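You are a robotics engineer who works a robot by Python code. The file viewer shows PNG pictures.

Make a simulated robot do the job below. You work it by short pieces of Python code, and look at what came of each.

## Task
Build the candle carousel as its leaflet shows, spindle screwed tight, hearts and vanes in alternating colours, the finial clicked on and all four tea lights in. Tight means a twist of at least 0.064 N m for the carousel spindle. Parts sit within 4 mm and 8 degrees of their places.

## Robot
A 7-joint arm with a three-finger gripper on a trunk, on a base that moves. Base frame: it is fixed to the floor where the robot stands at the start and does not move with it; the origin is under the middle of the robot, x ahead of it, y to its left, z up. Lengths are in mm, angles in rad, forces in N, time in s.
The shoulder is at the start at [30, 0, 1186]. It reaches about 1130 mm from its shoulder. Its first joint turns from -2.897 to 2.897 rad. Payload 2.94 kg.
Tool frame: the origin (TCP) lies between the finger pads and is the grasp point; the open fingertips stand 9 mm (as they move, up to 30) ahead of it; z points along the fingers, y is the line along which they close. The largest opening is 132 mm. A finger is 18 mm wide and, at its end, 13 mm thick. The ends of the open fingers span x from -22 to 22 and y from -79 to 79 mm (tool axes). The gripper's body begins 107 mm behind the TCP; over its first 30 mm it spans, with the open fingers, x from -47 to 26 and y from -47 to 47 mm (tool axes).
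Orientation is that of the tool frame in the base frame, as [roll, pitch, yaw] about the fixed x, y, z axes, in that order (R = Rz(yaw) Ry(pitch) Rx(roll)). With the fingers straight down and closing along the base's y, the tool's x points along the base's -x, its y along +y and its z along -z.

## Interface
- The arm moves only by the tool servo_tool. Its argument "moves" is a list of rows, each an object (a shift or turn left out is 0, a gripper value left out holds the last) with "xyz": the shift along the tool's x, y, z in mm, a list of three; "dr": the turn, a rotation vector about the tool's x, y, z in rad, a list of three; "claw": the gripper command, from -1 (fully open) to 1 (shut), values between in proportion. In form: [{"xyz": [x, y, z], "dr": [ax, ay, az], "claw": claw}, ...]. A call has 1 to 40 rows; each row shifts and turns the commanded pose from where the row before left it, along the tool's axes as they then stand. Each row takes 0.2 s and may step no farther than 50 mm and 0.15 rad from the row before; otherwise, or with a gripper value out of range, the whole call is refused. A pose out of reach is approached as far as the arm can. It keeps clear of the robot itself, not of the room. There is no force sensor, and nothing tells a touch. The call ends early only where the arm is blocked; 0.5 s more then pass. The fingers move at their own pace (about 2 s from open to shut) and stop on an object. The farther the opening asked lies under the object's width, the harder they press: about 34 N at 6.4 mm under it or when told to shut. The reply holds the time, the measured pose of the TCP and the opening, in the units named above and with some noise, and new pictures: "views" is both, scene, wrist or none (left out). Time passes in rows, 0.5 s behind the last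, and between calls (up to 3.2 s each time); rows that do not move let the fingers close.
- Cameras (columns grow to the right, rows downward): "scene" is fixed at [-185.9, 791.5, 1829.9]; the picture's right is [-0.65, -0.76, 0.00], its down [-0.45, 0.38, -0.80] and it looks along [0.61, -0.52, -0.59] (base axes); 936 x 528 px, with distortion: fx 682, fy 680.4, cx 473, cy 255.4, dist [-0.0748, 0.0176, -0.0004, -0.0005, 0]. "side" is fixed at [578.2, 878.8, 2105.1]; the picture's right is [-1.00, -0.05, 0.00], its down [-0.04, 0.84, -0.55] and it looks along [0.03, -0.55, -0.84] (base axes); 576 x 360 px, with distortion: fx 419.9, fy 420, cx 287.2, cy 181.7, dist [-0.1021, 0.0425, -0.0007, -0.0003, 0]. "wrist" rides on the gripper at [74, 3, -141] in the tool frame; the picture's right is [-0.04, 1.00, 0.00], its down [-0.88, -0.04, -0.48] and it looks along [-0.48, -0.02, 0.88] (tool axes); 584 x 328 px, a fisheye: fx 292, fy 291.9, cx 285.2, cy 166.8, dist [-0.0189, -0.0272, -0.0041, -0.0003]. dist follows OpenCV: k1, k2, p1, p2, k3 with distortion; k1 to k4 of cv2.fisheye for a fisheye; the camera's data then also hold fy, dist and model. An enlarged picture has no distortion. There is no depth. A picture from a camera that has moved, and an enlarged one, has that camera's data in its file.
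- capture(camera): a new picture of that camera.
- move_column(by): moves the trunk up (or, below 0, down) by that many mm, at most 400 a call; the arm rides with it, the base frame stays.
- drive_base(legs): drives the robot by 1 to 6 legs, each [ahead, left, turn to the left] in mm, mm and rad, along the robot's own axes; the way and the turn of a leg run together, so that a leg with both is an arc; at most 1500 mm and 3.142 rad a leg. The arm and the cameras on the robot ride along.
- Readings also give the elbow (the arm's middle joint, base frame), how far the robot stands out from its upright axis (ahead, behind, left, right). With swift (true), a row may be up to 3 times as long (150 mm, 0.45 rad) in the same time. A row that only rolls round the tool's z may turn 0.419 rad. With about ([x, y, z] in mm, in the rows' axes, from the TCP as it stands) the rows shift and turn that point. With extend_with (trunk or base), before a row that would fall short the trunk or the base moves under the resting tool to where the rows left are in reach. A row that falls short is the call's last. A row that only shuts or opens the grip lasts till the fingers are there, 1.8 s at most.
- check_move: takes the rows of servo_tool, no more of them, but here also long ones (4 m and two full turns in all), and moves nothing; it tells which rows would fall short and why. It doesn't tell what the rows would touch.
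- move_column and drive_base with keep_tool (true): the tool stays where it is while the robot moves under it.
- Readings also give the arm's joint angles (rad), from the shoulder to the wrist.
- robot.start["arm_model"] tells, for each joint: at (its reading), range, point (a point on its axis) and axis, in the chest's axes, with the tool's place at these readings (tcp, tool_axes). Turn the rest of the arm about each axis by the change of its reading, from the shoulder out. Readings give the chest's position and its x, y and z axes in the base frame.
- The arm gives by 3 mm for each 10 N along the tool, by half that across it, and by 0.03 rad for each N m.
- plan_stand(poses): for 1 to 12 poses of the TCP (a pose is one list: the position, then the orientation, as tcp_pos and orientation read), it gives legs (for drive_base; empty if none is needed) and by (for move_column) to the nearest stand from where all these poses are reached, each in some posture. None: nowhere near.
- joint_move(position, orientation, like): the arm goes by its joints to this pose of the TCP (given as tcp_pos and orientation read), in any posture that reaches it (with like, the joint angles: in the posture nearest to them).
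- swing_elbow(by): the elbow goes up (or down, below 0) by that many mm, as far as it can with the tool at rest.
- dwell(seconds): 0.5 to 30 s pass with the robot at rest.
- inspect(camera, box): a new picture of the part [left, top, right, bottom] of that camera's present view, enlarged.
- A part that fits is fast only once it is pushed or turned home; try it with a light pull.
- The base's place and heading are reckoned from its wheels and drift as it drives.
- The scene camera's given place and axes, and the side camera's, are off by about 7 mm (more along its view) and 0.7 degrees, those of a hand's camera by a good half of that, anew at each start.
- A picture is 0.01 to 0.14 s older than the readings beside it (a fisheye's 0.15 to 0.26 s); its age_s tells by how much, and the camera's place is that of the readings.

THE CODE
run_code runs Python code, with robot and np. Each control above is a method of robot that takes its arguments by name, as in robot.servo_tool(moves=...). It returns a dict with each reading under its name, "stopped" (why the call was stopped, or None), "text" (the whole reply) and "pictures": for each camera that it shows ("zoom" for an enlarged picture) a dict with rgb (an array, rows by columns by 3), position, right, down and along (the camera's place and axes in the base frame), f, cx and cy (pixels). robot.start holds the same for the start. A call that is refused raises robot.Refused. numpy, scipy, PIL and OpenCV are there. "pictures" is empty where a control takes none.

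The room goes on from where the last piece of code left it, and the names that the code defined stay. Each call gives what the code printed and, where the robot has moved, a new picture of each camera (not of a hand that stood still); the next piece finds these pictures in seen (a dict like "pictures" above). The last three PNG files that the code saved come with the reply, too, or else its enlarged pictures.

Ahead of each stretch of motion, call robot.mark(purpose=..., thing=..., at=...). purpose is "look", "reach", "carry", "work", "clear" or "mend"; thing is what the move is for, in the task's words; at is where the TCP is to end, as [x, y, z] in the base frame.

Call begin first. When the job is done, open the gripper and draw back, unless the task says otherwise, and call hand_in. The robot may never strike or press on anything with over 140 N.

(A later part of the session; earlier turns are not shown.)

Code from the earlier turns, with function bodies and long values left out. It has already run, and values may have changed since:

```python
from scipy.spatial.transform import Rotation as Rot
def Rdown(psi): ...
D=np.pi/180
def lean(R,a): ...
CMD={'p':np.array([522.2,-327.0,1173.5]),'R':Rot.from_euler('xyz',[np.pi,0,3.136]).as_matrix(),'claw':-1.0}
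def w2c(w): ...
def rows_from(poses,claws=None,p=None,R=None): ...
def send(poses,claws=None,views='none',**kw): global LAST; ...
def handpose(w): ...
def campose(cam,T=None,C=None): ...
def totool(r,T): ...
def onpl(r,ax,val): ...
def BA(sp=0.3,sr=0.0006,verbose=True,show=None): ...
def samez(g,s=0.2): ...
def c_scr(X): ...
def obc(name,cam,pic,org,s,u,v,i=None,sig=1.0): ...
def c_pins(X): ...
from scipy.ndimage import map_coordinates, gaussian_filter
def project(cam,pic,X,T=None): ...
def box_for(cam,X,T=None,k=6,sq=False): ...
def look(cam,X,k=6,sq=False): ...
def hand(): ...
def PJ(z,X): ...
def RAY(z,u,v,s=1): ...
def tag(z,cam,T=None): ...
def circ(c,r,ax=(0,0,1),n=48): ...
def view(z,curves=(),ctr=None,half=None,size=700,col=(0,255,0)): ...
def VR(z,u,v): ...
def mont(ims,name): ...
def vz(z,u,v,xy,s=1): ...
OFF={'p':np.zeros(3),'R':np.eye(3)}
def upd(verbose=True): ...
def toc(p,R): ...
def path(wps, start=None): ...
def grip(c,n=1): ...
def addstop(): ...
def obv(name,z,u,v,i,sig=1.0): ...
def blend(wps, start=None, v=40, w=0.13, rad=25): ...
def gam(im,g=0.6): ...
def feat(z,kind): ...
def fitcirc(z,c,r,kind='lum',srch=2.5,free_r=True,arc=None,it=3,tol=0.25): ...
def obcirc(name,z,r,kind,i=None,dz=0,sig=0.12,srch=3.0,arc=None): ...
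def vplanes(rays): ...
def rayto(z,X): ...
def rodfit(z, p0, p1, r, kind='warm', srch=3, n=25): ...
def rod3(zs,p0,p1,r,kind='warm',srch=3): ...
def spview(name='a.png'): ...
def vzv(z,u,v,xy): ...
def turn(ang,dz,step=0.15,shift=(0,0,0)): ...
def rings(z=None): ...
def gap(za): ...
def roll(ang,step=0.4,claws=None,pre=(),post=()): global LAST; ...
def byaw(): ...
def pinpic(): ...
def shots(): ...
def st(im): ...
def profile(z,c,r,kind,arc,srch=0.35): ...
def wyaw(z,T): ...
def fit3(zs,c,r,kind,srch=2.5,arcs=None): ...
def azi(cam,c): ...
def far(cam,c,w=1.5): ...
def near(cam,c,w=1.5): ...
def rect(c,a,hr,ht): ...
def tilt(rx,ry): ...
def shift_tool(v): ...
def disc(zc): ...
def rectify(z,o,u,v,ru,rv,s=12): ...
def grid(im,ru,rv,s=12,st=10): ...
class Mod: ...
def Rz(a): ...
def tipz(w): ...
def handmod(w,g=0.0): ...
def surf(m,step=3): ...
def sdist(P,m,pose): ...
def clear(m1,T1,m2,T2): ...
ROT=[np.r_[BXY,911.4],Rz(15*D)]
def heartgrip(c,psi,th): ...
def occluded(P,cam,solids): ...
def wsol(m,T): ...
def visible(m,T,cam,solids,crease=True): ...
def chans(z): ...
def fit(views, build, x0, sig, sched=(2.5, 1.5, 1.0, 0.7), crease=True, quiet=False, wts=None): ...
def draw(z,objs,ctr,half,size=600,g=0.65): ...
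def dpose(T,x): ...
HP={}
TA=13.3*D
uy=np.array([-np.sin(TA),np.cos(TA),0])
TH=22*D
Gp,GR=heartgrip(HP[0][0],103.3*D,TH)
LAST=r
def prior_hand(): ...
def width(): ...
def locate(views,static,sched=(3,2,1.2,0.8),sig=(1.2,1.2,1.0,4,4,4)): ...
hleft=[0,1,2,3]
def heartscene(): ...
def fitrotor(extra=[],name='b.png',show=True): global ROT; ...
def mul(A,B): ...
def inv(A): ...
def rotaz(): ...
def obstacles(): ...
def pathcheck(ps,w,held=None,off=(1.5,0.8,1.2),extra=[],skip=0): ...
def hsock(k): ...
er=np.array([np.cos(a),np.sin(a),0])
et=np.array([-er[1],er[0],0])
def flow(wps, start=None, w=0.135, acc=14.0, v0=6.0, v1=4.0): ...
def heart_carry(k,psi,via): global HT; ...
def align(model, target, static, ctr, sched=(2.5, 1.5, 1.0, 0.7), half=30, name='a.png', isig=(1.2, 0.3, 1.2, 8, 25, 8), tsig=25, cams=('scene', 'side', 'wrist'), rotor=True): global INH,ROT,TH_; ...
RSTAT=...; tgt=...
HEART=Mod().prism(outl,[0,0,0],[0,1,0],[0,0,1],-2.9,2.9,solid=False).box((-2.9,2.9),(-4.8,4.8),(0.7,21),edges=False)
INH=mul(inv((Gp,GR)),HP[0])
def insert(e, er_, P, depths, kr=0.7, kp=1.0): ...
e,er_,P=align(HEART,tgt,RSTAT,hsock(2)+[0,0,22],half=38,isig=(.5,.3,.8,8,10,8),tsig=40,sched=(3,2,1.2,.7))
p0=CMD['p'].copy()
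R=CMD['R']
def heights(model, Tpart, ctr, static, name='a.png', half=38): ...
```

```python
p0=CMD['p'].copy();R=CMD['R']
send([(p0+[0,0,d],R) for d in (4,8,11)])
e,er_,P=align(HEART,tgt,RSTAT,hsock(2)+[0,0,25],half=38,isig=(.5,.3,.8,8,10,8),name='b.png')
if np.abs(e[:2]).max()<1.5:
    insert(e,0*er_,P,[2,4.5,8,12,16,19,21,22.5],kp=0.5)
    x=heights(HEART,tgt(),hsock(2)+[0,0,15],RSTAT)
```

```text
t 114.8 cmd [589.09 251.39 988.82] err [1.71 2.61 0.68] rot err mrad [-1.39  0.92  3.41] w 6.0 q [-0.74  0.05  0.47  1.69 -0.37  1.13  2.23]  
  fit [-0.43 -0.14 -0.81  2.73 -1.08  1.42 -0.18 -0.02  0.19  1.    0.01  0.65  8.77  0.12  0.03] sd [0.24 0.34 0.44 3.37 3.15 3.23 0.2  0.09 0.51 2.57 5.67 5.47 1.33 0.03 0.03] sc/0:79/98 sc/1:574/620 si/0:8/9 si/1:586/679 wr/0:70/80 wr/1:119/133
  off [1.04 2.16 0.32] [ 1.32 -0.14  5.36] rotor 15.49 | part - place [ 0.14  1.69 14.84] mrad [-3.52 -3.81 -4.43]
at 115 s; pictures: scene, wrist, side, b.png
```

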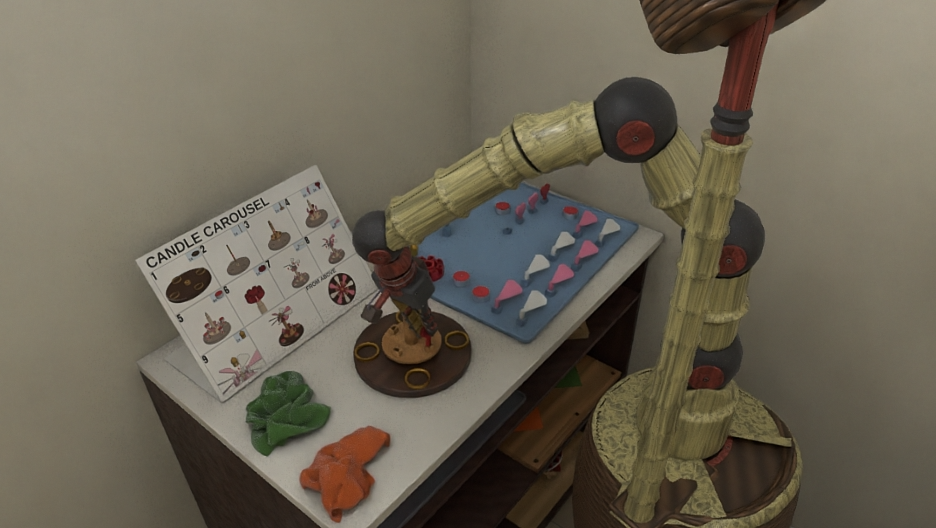

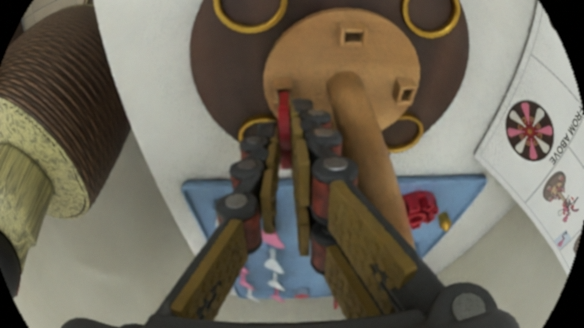

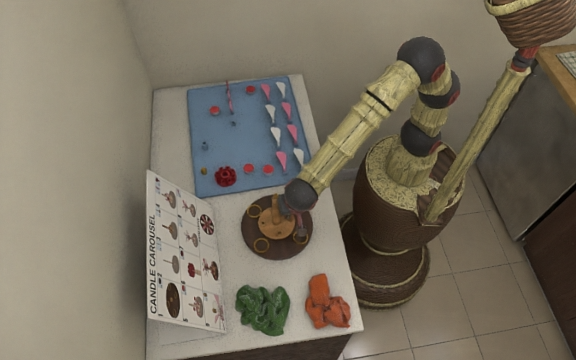

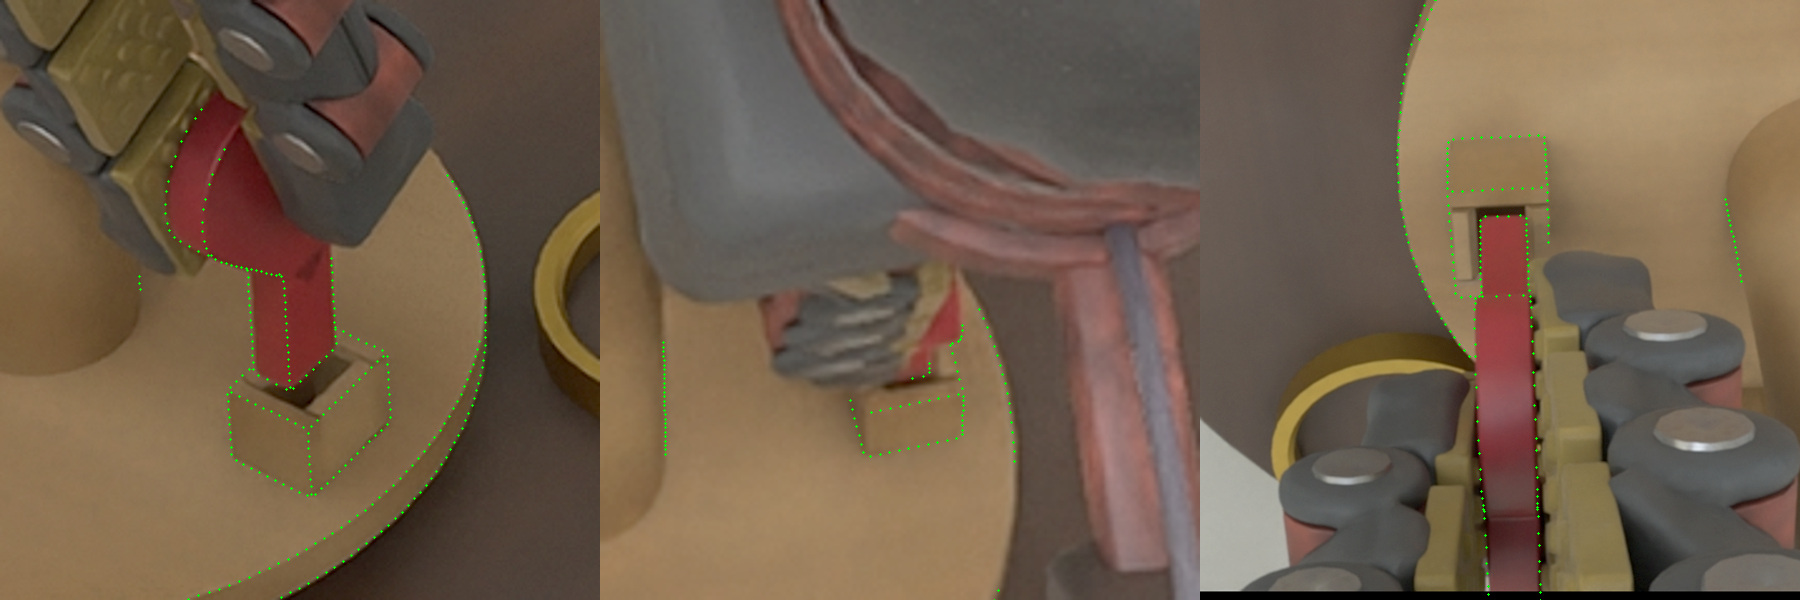

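```python
insert(e,0*er_,P,[2,4.5,8,12,16,19,21,22.3],kp=0.4)
x=heights(HEART,tgt(),hsock(2)+[0,0,15],RSTAT,name='b.png')
zpress=CMD['p'][2];p0=CMD['p'].copy();R=CMD['R']
send([(p0+[0,0,d],R) for d in (4,7.5,9.5)])
x=heights(HEART,tgt(),hsock(2)+[0,0,15],RSTAT)
```

```text
t 116.4 cmd [589.03 250.71 966.52] err [2.07 2.39 7.58] rot err mrad [-3.32  0.39  4.41] w 6.0 q [-0.74  0.07  0.49  1.69 -0.38  1.1   2.24]  
  fit [-0.41 -0.09  0.17  1.06 -0.05 -0.18 -0.66 -0.39  3.78 -1.62] sd [0.06 0.06 0.09 1.4  0.3  0.26 0.45 6.96 7.76 9.06] sc/0:49/55 sc/1:509/591 si/0:4/4 si/1:521/655
  rotor up 0.17 part up -0.66
t 117.5 cmd [589.03 250.71 976.02] err [1.07 1.09 2.48] rot err mrad [-2.35  0.66  4.41] w 6.0 q [-0.74  0.06  0.48  1.7  -0.38  1.1   2.24]  
  fit [-0.12  0.05  0.03 20.21 -0.11 -0.52  2.71  4.69  3.45 -1.11] sd [0.05 0.05 0.08 1.38 0.32 0.26 0.51 6.97 7.93 8.99] sc/0:56/67 sc/1:557/608 si/0:3/3 si/1:598/675
  rotor up 0.03 part up 2.71
at 117 s; pictures: scene, wrist, side, b.png, a.png
```

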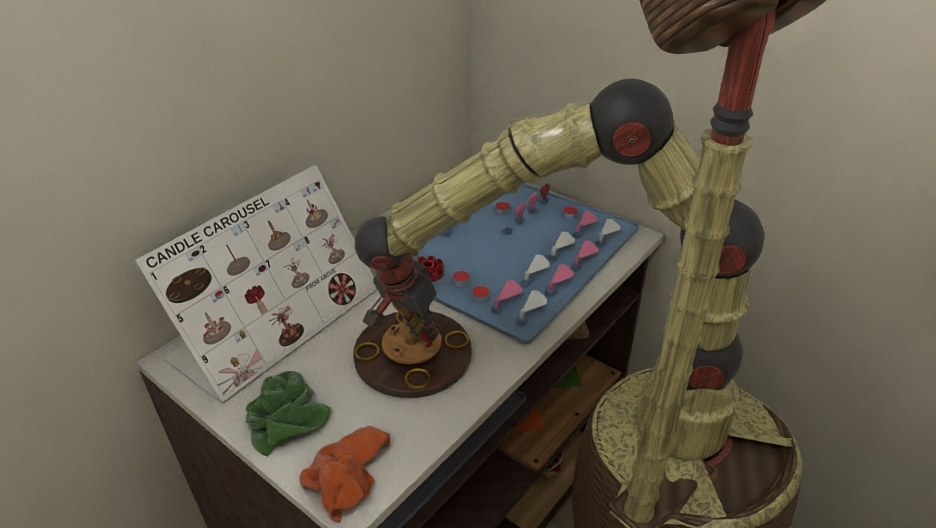

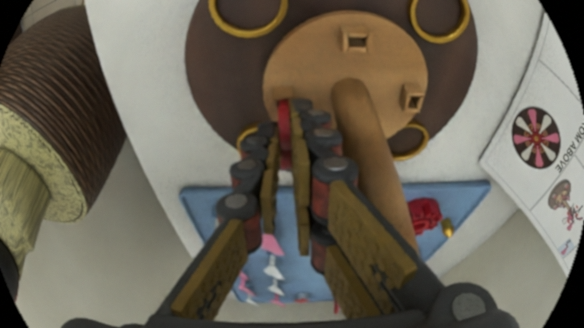

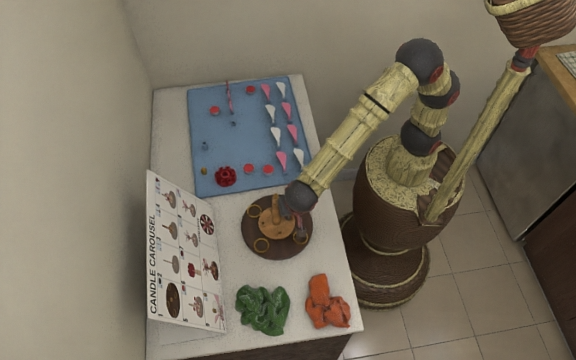

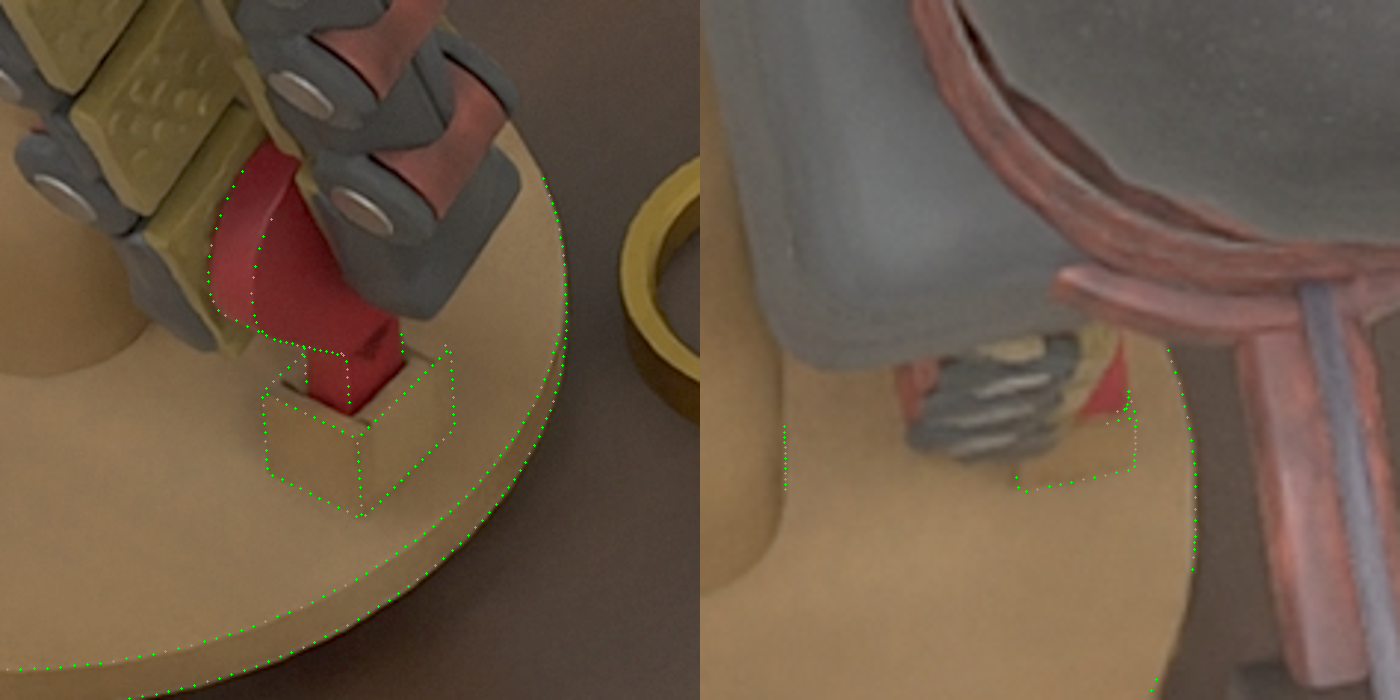

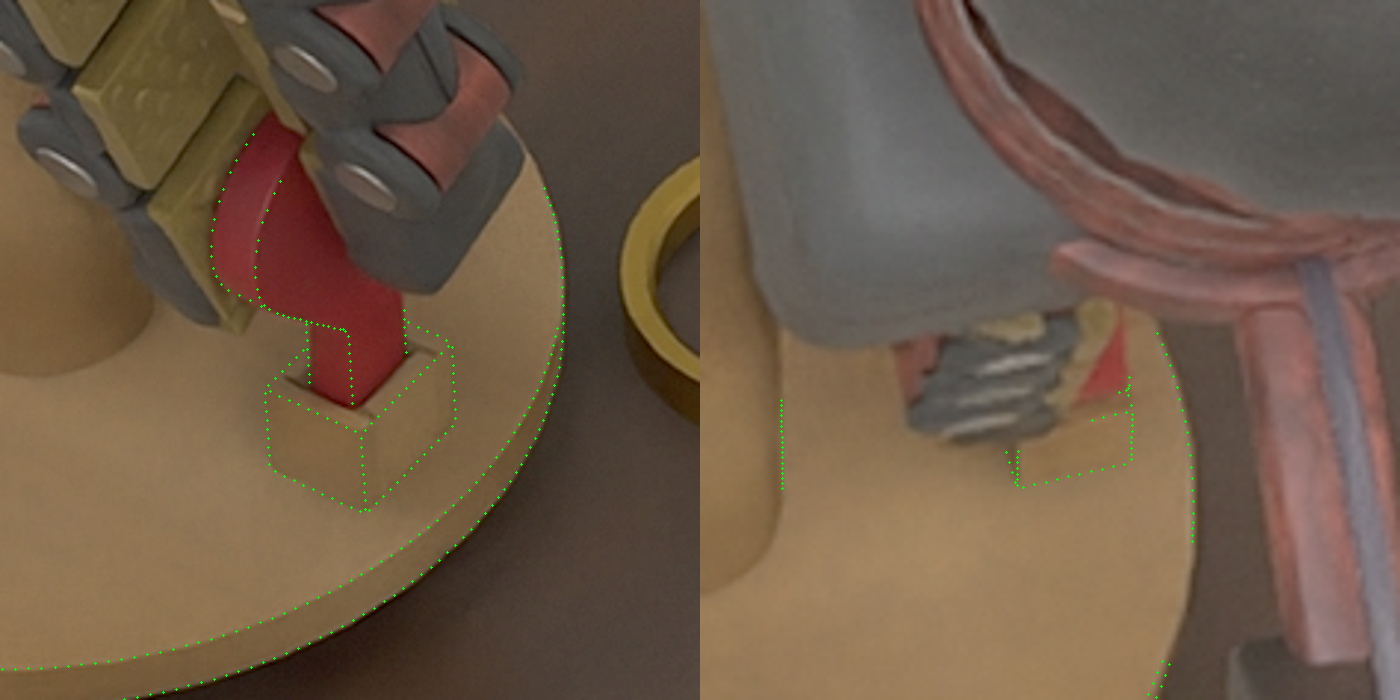

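```python
p0=CMD['p'].copy();R=CMD['R']
send([(p0+[0,0,-2.5],R),(p0+[0,0,-4.5],R),(p0+[0,0,-4.5],R)],[None,None,w2c(13)])
HS={2:1}
def placed_hearts(): return [('heart%d'%k,HEART,(hsock(k),Rz(rotaz()+k*np.pi/2))) for k in HS]
def tray_hearts(skip=None): return [('tray%d'%k,HEART,HP[k]) for k in hleft if k!=skip]
OT=np.array([2.0,1.0,1.2]);ROT_T=tilt(4,4)
def heart_next(j,via,back=36):
    global Gp,GR
    Gp,GR=heartgrip(HP[j][0],TA+np.pi/2,TH);pre=Gp-OT+[0,0,38];Rp=ROT_T.T@GR;p0=CMD['p'].copy();R0c=CMD['R'].copy()
    ps=flow([(p0-R0c[:,2]*back,R0c,10,14)]+[(p0+np.array(v[0],float),R0c if len(v)<4 else v[3],v[1],v[2]) for v in via]+[(pre+uy*25+[0,0,28],Rp,25,42),(pre,Rp,0,20)])
    return ps
ps=heart_next(1,[(er*48-et*10+[0,0,58],25,30),(er*55+et*110+[0,0,58],60,42)])
c=pathcheck(ps,13,extra=placed_hearts()+tray_hearts(),off=(1.0,1.2,0.8))
```

```text
t 118.7 cmd [589.03 250.71 971.52] err [1.97 2.49 1.38] rot err mrad [-4.1   3.25  2.24] w 12.9 q [-0.74  0.06  0.49  1.7  -0.38  1.09  2.24]  
  clearance {'rotor': (1.5, 1), 'spindle': (12.4, 0), 'heart2': (3.5, 1), 'tray1': (12.3, 20), 'tray2': (34.3, 20)} rows 21
at 119 s; pictures: scene, wrist, side
```

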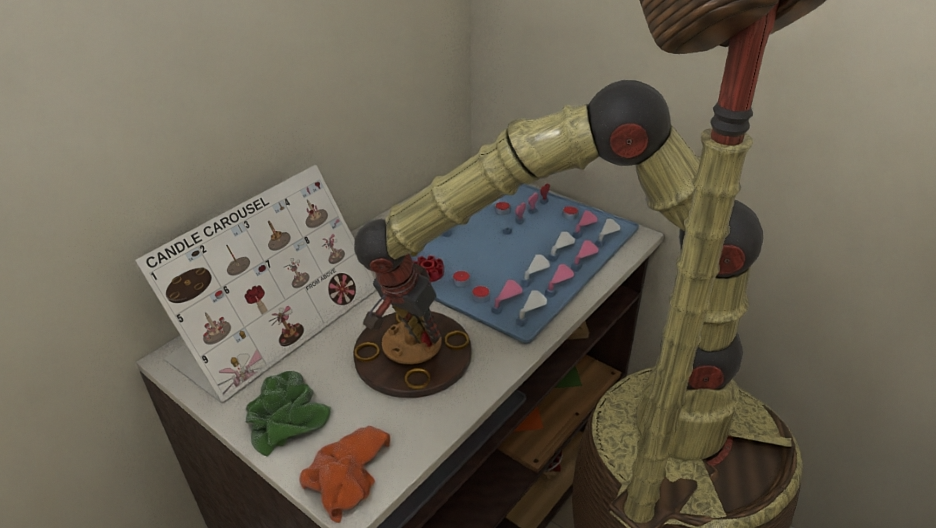

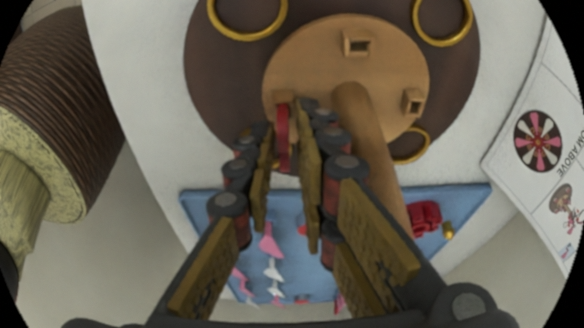

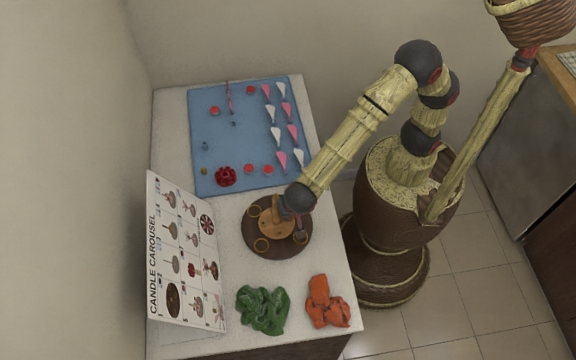

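```python
def heart_pick(j,ps,colour,nclear=4):
    global INH
    robot.mark(purpose='reach',thing=colour+' heart',at=list(Gp))
    send(ps,[None]*9+[w2c(22)]*(len(ps)-9))
    zc=look('wrist',HP[j][0]+[0,0,35],4);T,objs=locate([zc],heartscene())
    im=draw(zc,objs,HP[j][0]+[0,0,35],45,600)
    p1,R1=toc(Gp,GR);p0=CMD['p'].copy();print('  side step',(p1-p0)[:2])
    assert np.linalg.norm((p1-p0)[:2])<4
    ps=[(np.r_[p1[:2],p0[2]+(p1[2]-p0[2])*t],R1) for t in (0.2,0.5,0.8,1.0)]
    send(ps+[ps[-1]],[None,w2c(16),None,None,1.0])
    INH=mul(inv((Gp,GR)),HP[j]);hleft.remove(j)
    z1=look('scene',HP[j][0]+[0,0,30]);mont([im,gam(view(z1,[],HP[j][0]+[0,0,25],35,600))],'a.png')
heart_pick(1,ps,'pink')
def rstat(): return RSTAT+[(HEART,(np.array([44*np.cos(k*np.pi/2),44*np.sin(k*np.pi/2),5.4]),Rz(k*np.pi/2)),0) for k in HS]
fitrotor([(m,T,0) for _,m,T in placed_hearts()])
a=rotaz()+1.5*np.pi;er=np.array([np.cos(a),np.sin(a),0]);et=np.array([-er[1],er[0],0])
ps=heart_carry(3,rotaz()+np.pi,[(er*45+[0,0,48],25,40),([0,0,36],12,16)])
pathcheck(ps,6,(HEART,INH),skip=1,extra=placed_hearts()+tray_hearts());print(robot.check_move(moves=rows_from(ps))['text'])
```

```text
t 123.8 cmd [ 830.71 -217.86  979.28] err [ 2.99  1.56 -1.08] rot err mrad [4.39 6.56 0.1 ] w 22.1 q [ 0.18  0.35  0.4   1.35 -0.44  0.92  1.4 ]  
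  fit [-2.21 -0.8   0.73 -2.56  2.24  0.43] sd [0.13 0.3  0.54 2.6  1.75 0.99] wr/0:51/64 wr/1:52/54 wr/4:70/81 wr/5:48/70 wr/6:21/21
  hand [ 832.13 -217.41  978.95] off [ 1.42  0.45 -0.33] [1.94 7.61 1.85]
  side step [0.58 0.55]
t 125.9 cmd [ 831.3  -217.31  942.81] err [2.7  1.81 0.19] rot err mrad [1.57 0.3  2.78] w 6.2 q [ 0.18  0.37  0.43  1.36 -0.47  0.86  1.44]  
  fit [ 0.14 -0.03 -0.02 14.33] sd [0.04 0.04 0.07 1.17] sc/0:824/869 si/0:790/887
  rotor [634.02 258.2  911.49] 16.31
  clearance {'tray2': (12.8, 0), 'rotor': (5.0, 23), 'spindle': (9.2, 24), 'heart2': (14.1, 24)} rows 25
every row is in reach
at 126 s; pictures: scene, wrist, side, a.png, b.png
```

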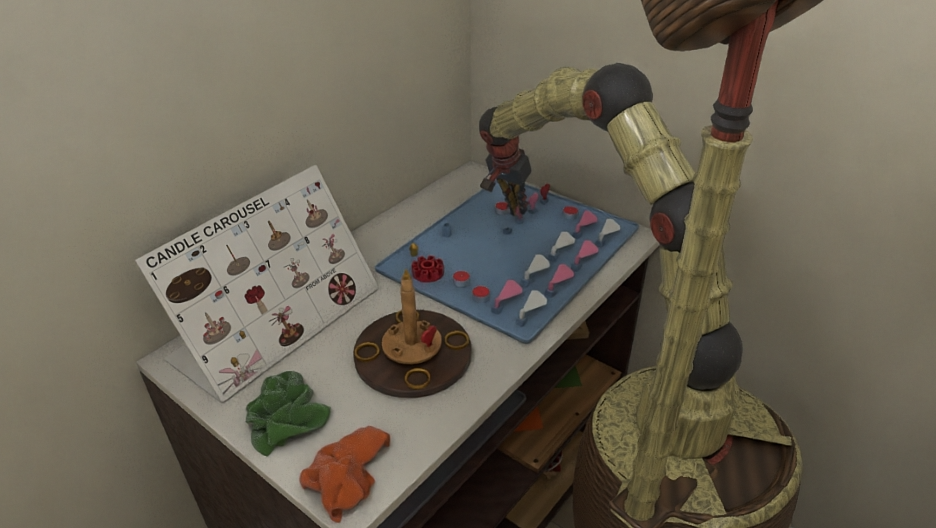

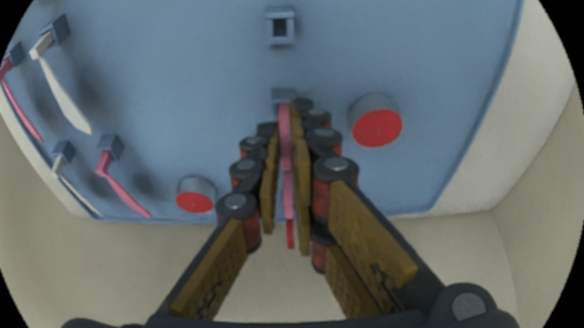

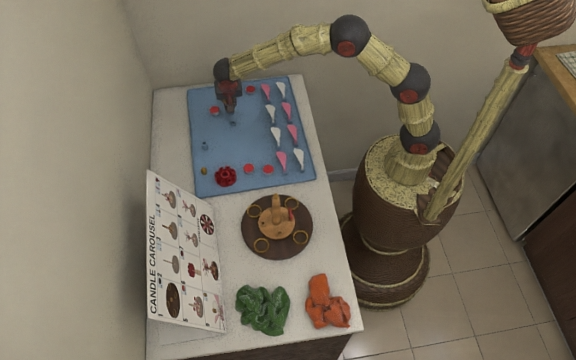

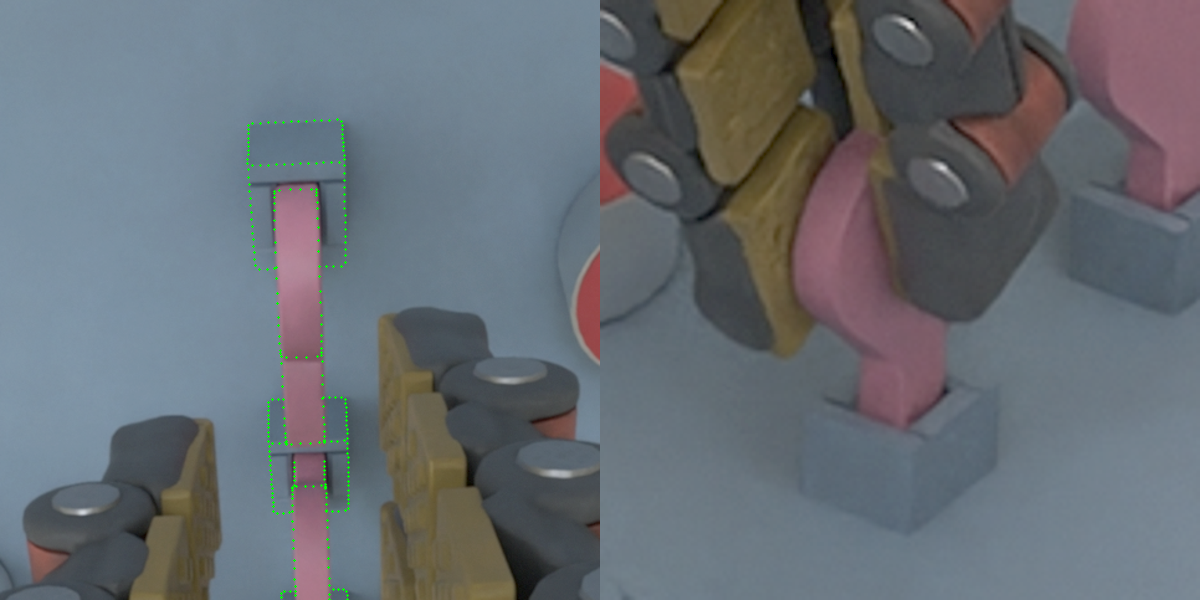

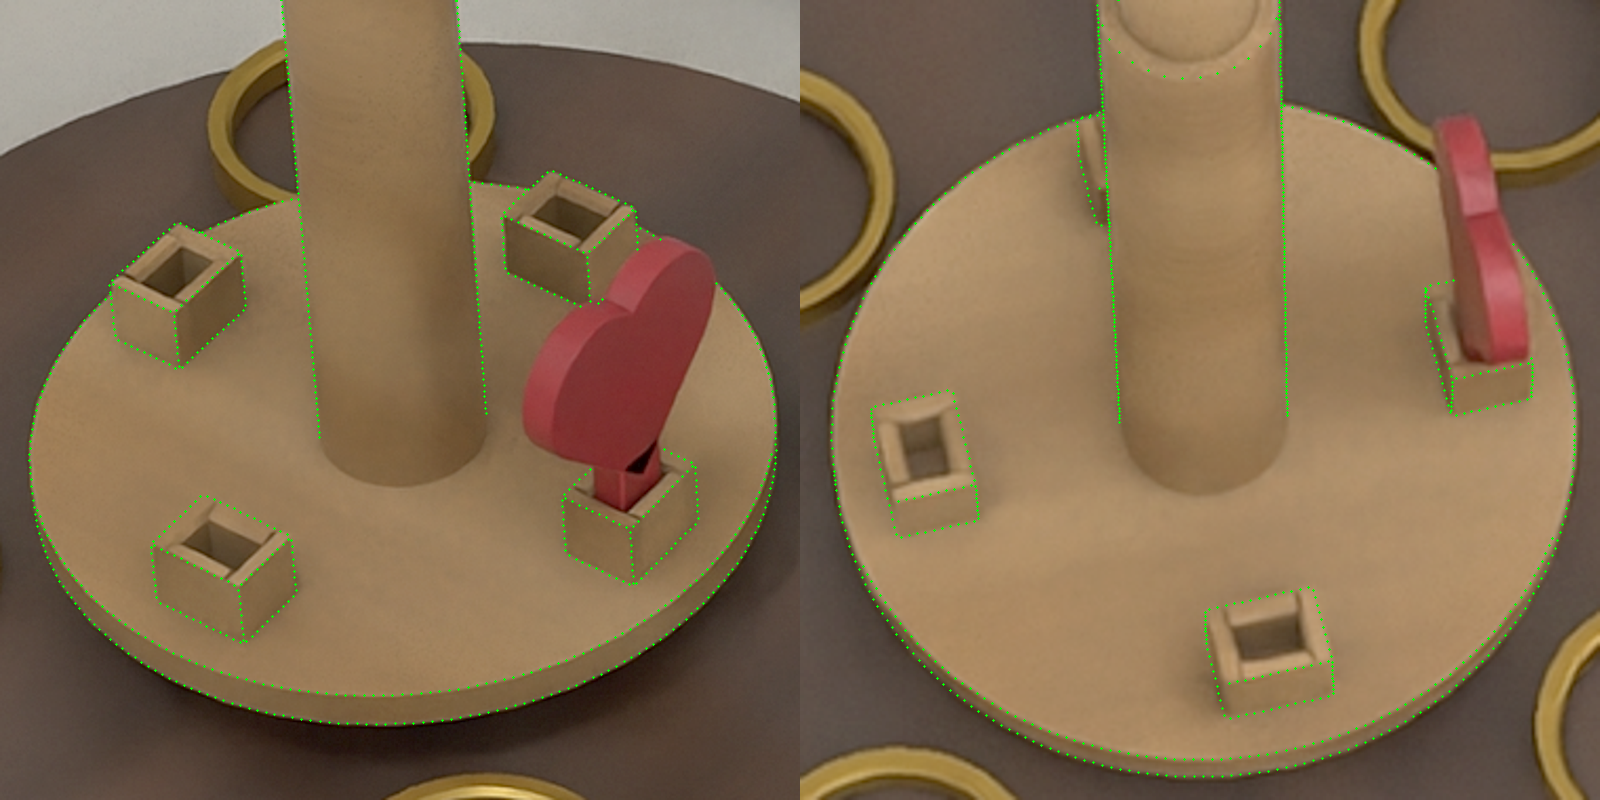

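```python
def heart_hover(k,psi,ps,colour):
    global tgt,e,er_,P
    robot.mark(purpose='carry',thing=colour+' heart',at=list(mul(HT,inv(INH))[0]))
    send(ps);dpsi=psi-rotaz()
    tgt=lambda:(hsock(k),Rz(rotaz()+dpsi-np.pi/2))
    e,er_,P=align(HEART,tgt,rstat(),hsock(k)+[0,0,28],half=38,isig=(1.2,.3,1.2,8,10,8),sched=(3,2,1.2,.7))
heart_hover(3,rotaz()+np.pi,ps,'pink')
```

```text
t 131.9 cmd [637.98 213.07 991.73] err [1.32 0.63 0.47] rot err mrad [4.6  0.12 4.22] w 6.2 q [-0.47 -0.2   0.5   1.97 -0.14  0.48  0.29]  
  fit [-0.8  -0.63 -0.42  2.39  3.38  0.89 -1.24 -0.18 -0.59  0.53  3.34 -0.97 -0.97 -0.04  0.06] sd [0.34 0.27 0.43 3.45 3.57 3.34 0.2  0.1  0.55 3.   8.91 5.75 1.22 0.03 0.03] sc/0:25/29 sc/1:793/882 si/0:3/8 si/1:621/726 wr/0:63/83 wr/1:119/132
  off [0.28 0.19 0.15] [6.65 3.96 5.43] rotor 16.26 | part - place [ 0.09 -0.15 17.47] mrad [4.9  2.92 7.11]
at 132 s; pictures: scene, wrist, side, a.png
```

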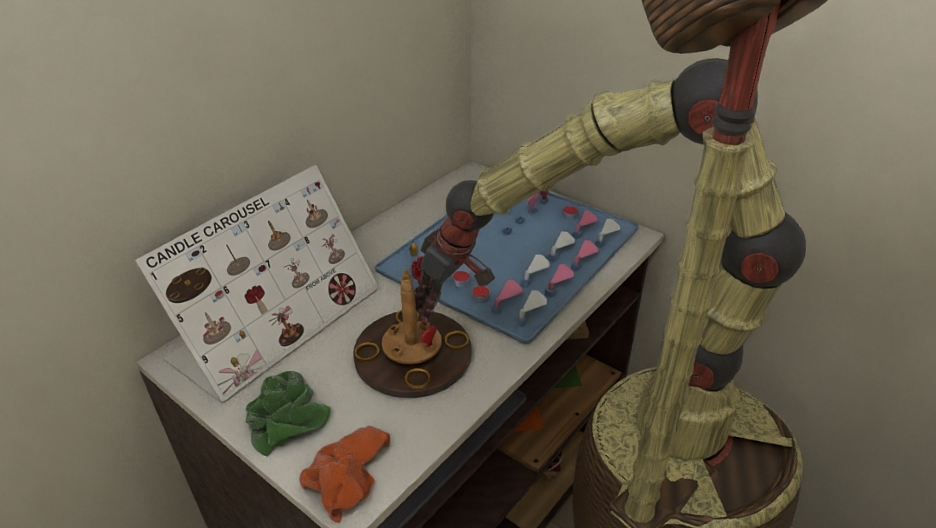

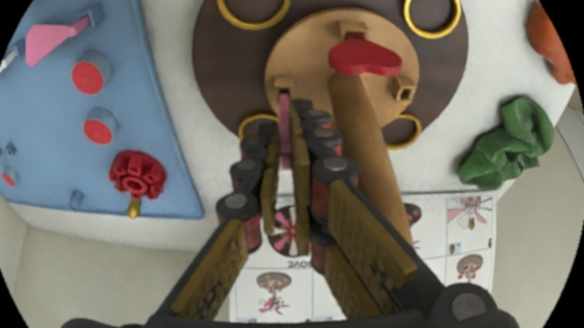

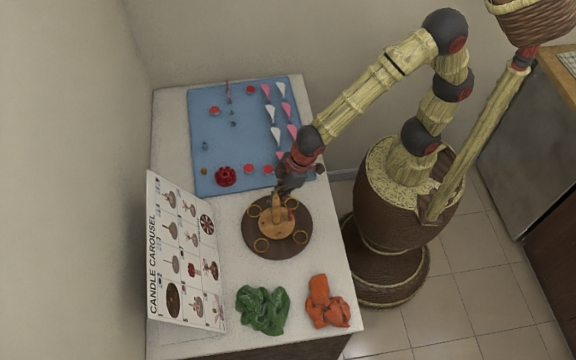

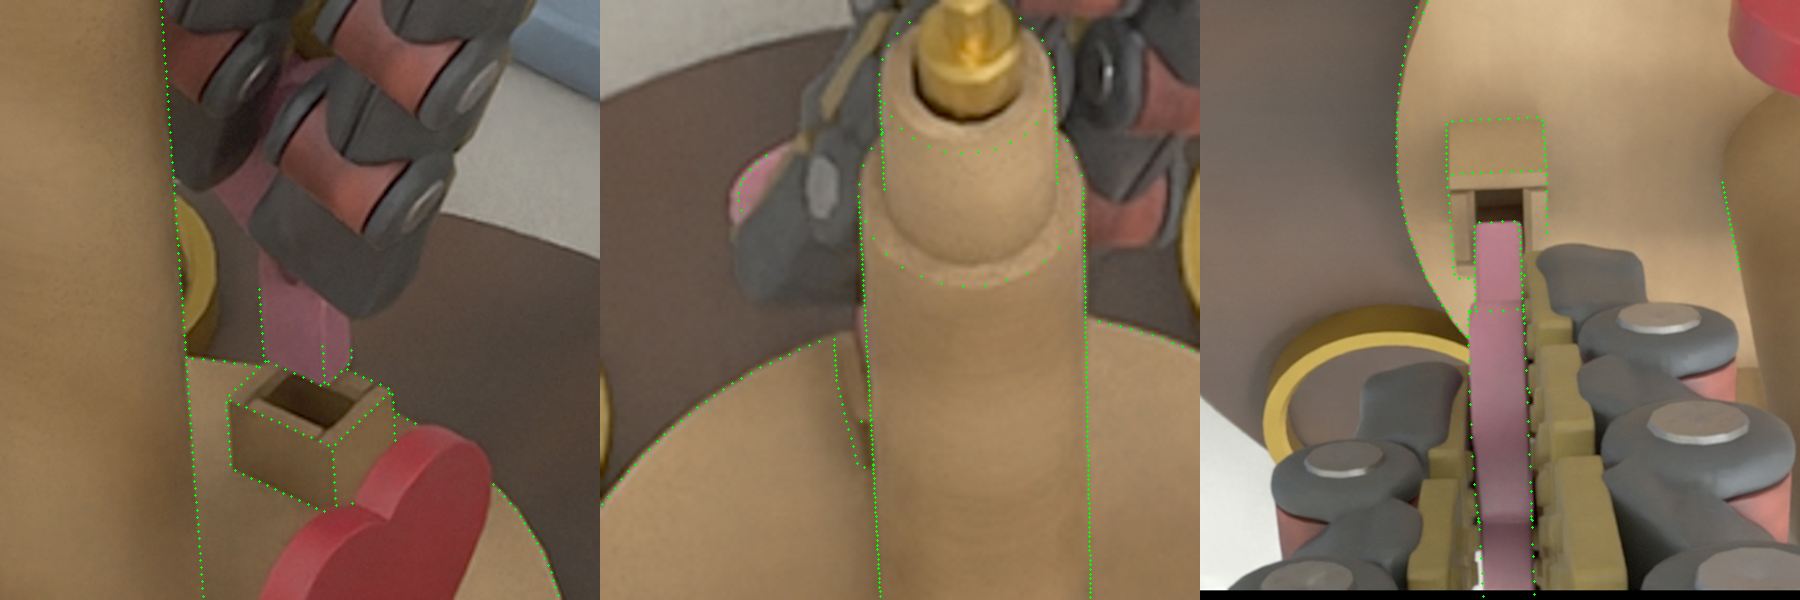

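```python
def heart_insert(k,colour):
    robot.mark(purpose='work',thing=colour+' heart',at=list(mul(HT,inv(INH))[0]))
    h=e[2];insert(e,er_,P,[1.5,4,7,10.5,14,h-0.5,h+1.5,h+2.8],kp=0.85,kr=0.5)
    e2,r2,_=align(HEART,tgt,rstat(),hsock(k)+[0,0,22],half=38,isig=(.5,.3,.8,8,10,8),tsig=40,sched=(3,2,1.2,.7),name='c.png')
    assert abs(e2[2])<1.2,'not home'
    robot.mark(purpose='clear',thing=colour+' heart',at=list(CMD['p']-CMD['R'][:,2]*36))
    p=CMD['p']+[0,0,2.0];send([(p,CMD['R'])]*2,[None,w2c(13)]);HS[k]=1
heart_insert(3,'pink')
ps=heart_next(2,[(er*50-et*5+[0,0,60],25,30)])
c=pathcheck(ps,13,extra=placed_hearts()+tray_hearts(),off=(0.5,0.3,0.5))
assert c>0.8
heart_pick(2,ps,'pink')
fitrotor([(m,T,0) for _,m,T in placed_hearts()])
```

```text
t 133.6 cmd [637.81 213.37 971.45] err [2.69 1.53 4.55] rot err mrad [ 6.38 -2.81  0.03] w 6.2 q [-0.48 -0.18  0.53  1.97 -0.17  0.43  0.33]  
  fit [-0.6  -1.99 -1.09 -0.33  1.23  0.13  0.07 -0.13  0.53  1.18  0.06  1.36 56.42  0.1  -0.77] sd [0.38 0.23 0.5  3.69 3.72 3.61 0.33 0.17 0.51 3.97 8.53 4.9  1.24 0.03 0.03] sc/1:839/916 si/0:7/8 si/1:642/739 wr/0:60/72 wr/1:82/100
  off [2.25 0.16 3.61] [ 6.02 -2.81 -0.38] rotor 19.49 | part - place [ 0.09 -0.21  0.2 ] mrad [  1.39  -5.36 -60.4 ]
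t 134.6 cmd [637.81 213.37 973.45] err [2.29 1.73 0.05] rot err mrad [1.94 5.28 2.18] w 13.0 q [-0.48 -0.17  0.53  1.97 -0.17  0.44  0.33]  
  clearance {'rotor': (0.7, 1), 'spindle': (14.4, 0), 'heart2': (6.8, 0), 'heart3': (2.0, 1), 'tray2': (11.7, 22), 'tray3': (33.4, 22)} rows 23
Traceback (most recent call last):
  File "code67", line 12, in <module>
    assert c>0.8
           ^^^^^
AssertionError
at 135 s; pictures: scene, wrist, side, c.png
```

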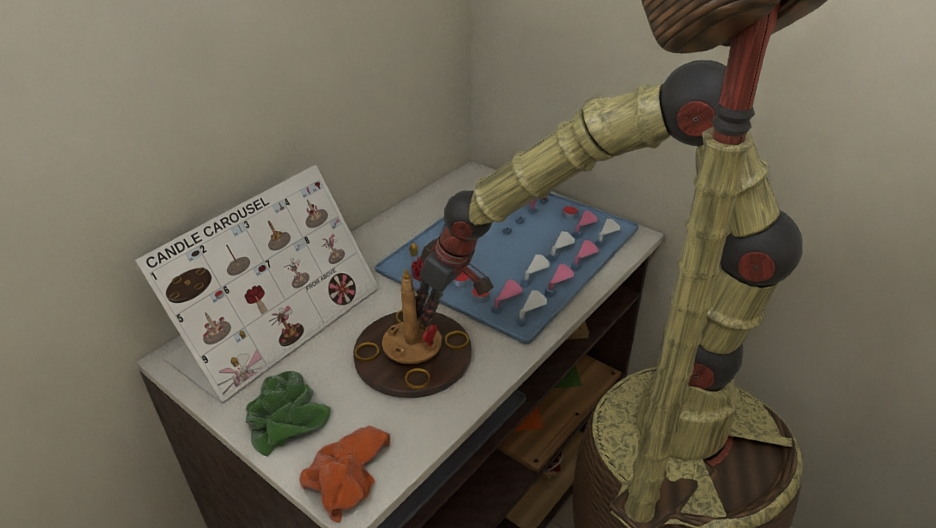

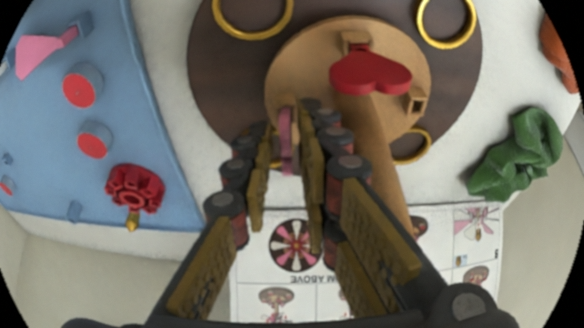

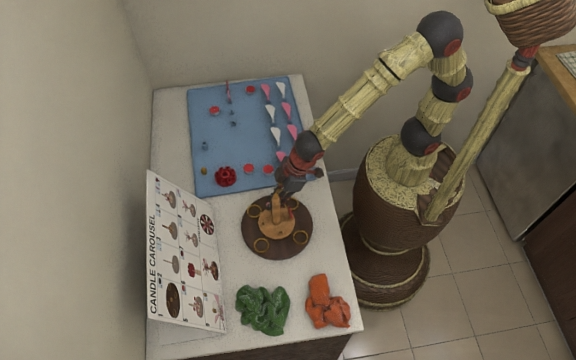

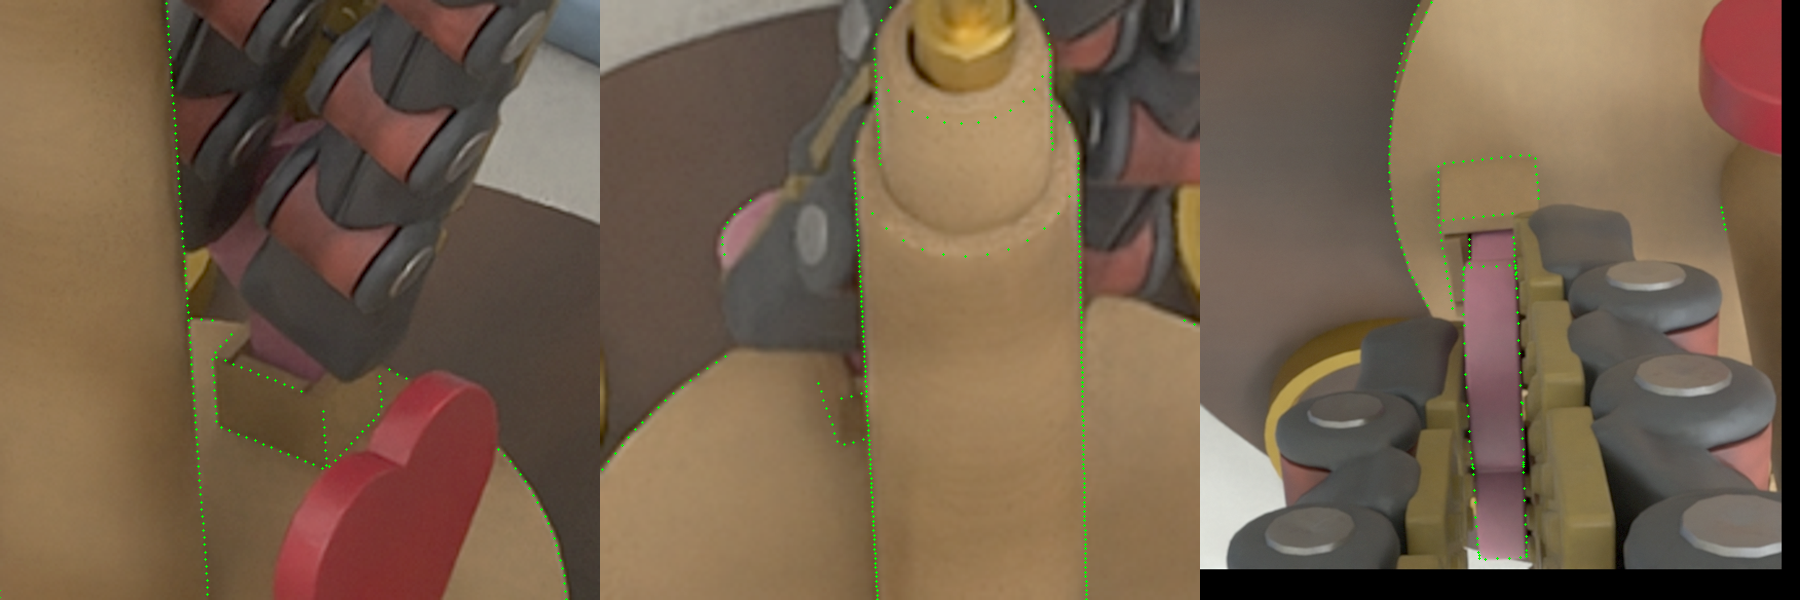

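```python
heart_pick(2,ps,'pink')
fitrotor([(m,T,0) for _,m,T in placed_hearts()])
a=rotaz()+0.5*np.pi;er=np.array([np.cos(a),np.sin(a),0]);et=np.array([-er[1],er[0],0])
OB=np.array([1.2,0.4,0.6]);ROB=tilt(4,2)
R195=lean(Rdown(rotaz()+np.pi),-TH)
ps=heart_carry(1,rotaz()+np.pi,[(-er*150+et*95+[0,0,75],60,44,lean(Rdown(170*D),-TH)),(er*10+et*85+[0,0,75],45,40),(er*14+et*14+[0,0,52],14,24),([0,0,42],8,14)])
pathcheck(ps,6,(HEART,INH),skip=1,extra=placed_hearts()+tray_hearts());print(robot.check_move(moves=rows_from(ps))['text'])
```

```text
t 140.3 cmd [ 844.19 -274.39  979.31] err [ 6.51  2.79 -1.01] rot err mrad [-0.47  5.41  0.09] w 21.8 q [ 0.26  0.42  0.39  1.25 -0.43  0.93  1.31]  
  fit [ 1.33 -0.76  0.8  -0.34 -0.97 -1.84] sd [0.34 0.53 0.75 3.75 3.53 2.21] wr/0:20/66 wr/1:15/50 wr/4:39/80 wr/5:32/67
  hand [ 851.37 -272.58  979.16] off [ 7.19  1.8  -0.15] [-0.84  4.33 -0.35]
  side step [-5.19 -0.8 ]
Traceback (most recent call last):
  File "code68", line 2, in <module>
    heart_pick(2,ps,'pink')
    ~~~~~~~~~~^^^^^^^^^^^^^
  File "code65", line 9, in heart_pick
    assert np.linalg.norm((p1-p0)[:2])<4
           ^^^^^^^^^^^^^^^^^^^^^^^^^^^^^
AssertionError
at 140 s; pictures: scene, wrist, side, 428_zoom.png
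```

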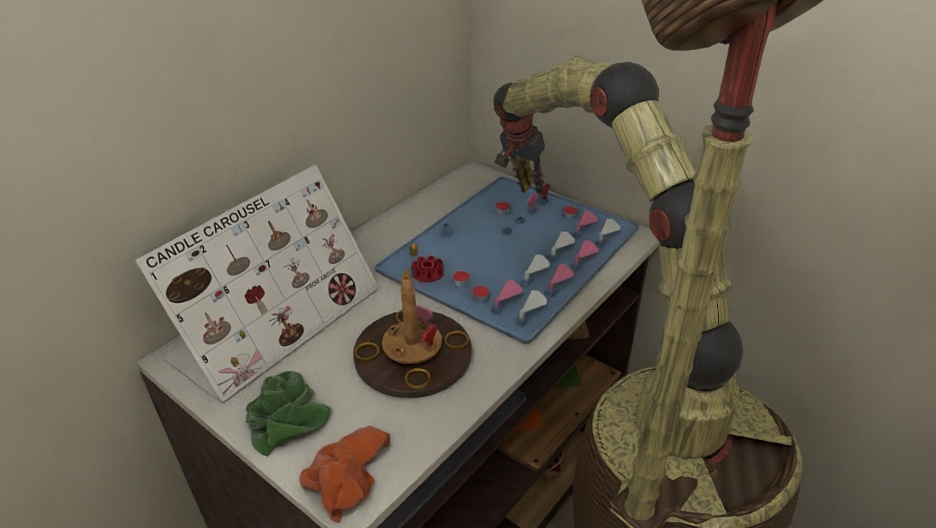

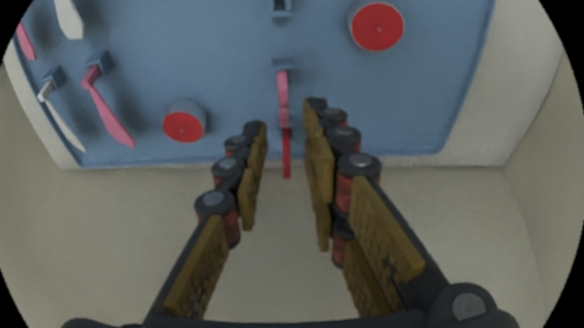

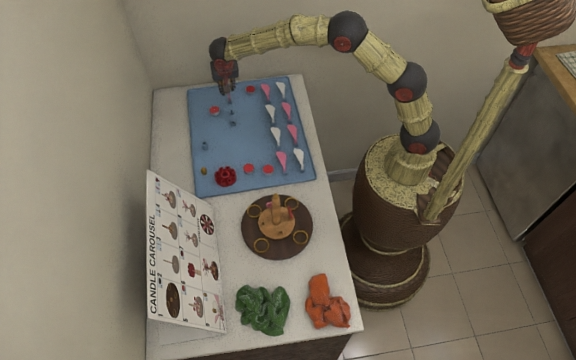

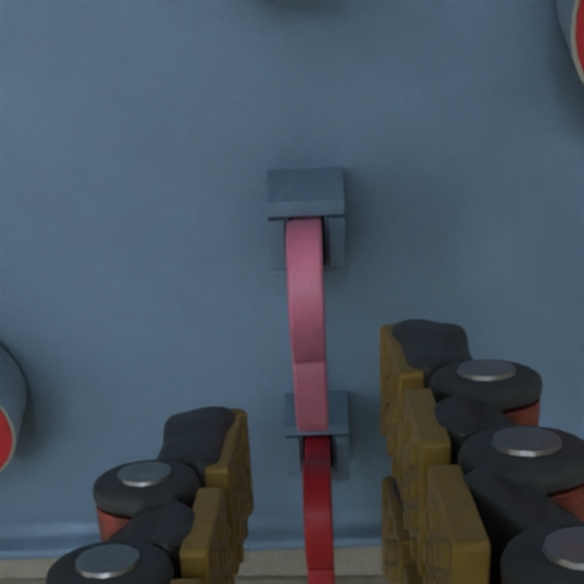

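```python
print(hand()[0]-CMD['p'],LAST['text'])
def score(views,objs,Th,sm=1.5):
    tot=0;n=0
    for z in views:
        Tz=Th if (z['cam']=='wrist' and Th is not None) else z['T'];c,R=campose(z['cam'],Tz)
        if 'gx' not in z:
            z['gx']=[gaussian_filter(g,sm,order=(0,1)) for g in chans(z)];z['gy']=[gaussian_filter(g,sm,order=(1,0)) for g in chans(z)]
        if 'vis' not in z:
            sol=[s for m,T,u in objs for s in wsol(m,T) if not (z['cam']=='wrist' and np.all(s[0]@c<s[1]+3))];z['vis']=[visible(m,T,c,sol)[0] if u else [] for m,T,u in objs]
        for (m,T,u),k in zip(objs,z['vis']):
            if len(k)==0: continue
            P=m.P[k]@T[1].T+T[0];q=project(z['cam'],z,P,Tz);t=project(z['cam'],z,P+0.1*m.D[k]@T[1].T,Tz)-q;nn=np.c_[-t[:,1],t[:,0]]/(np.linalg.norm(t,axis=1)[:,None]+1e-12)
            G=np.sqrt(sum((map_coordinates(a,[q[:,1],q[:,0]],order=1)*nn[:,0]+map_coordinates(b,[q[:,1],q[:,0]],order=1)*nn[:,1])**2 for a,b in zip(z['gx'],z['gy'])))
            tot+=np.minimum(G,5).sum();n+=len(k)
    return tot/max(n,1)
def coarse(views,build,dirs,x0,rng=6,st=0.75):
    for z in views: z.pop('vis',None)
    best=(-1,None);g=np.arange(-rng,rng+.01,st);score(views,*build(x0))
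    for a in g:
        for b in g:
            x=x0+a*dirs[0]+b*dirs[1];s=score(views,*build(x))*(1-0.002*(a*a+b*b))
            if s>best[0]: best=(s,x,a,b)
    print('  coarse',round(best[0],2),best[2:]);return best[1]
def locate(views,static,sched=(2,1.2,0.8),sig=(1.5,1.5,1.0,4,4,4)):
    T0_=prior_hand();hm=handmod(width(),1.0)
    def build(x): T=dpose(T0_,x);return static+[(hm,T,0)],T
    x=coarse(views,build,np.eye(6)[:2],np.zeros(6));x=fit(views,build,x,sig,sched);objs,T=build(x)
    OFF['p']=T[0]-CMD['p'];OFF['R']=T[1]@CMD['R'].T
    print('  hand',T[0],'off',OFF['p'],1000*Rot.from_matrix(OFF['R']).as_rotvec());return T,objs
zc=look('wrist',HP[2][0]+[0,0,35],4);T,objs=locate([zc],heartscene())
z1=look('scene',HP[2][0]+[0,0,60])
mont([draw(zc,objs,HP[2][0]+[0,0,35],50,700),draw(z1,[(handmod(width()).done(),T,1)],HP[2][0]+[0,0,70],55,700)],'a.png')
```

```text
[ 5.21  2.33 -0.89] time_s: 140.3
tcp_pos: [850.7, -271.6, 978.3]
orientation: [-3.139, 0.388, 1.804]
gripper_width: 21.8
joint angles: [0.257, 0.417, 0.391, 1.253, -0.429, 0.93, 1.307]
elbow: [448.8, -73.5, 1391.0]
joints allow a turn about the tool's z of: [1.745, -4.189]
trunk travel left (down, up): [-124.0, 416.0]
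robot x, y, heading: [147.6, -2.2, -0.005]
stands out: [743.0, 274.0, 273.0, 296.0]
chest position: [153.9, -0.0, 1059.2]
chest axes: [[1.0, -0.0056, -0.0054], [0.0056, 1.0, 0.0004], [0.0054, -0.0005, 1.0]]
  coarse 2.47 (np.float64(-3.0), np.float64(-2.25))
  fit [-2.76 -2.2   0.04 -0.28  1.4  -3.83] sd [0.15 0.39 0.59 3.35 2.09 1.17] wr/0:48/66 wr/1:44/50 wr/4:61/80 wr/5:53/70
  hand [ 847.28 -274.03  978.41] off [ 3.09  0.36 -0.91] [-0.77  6.7  -2.34]
at 140 s; pictures: a.png
```

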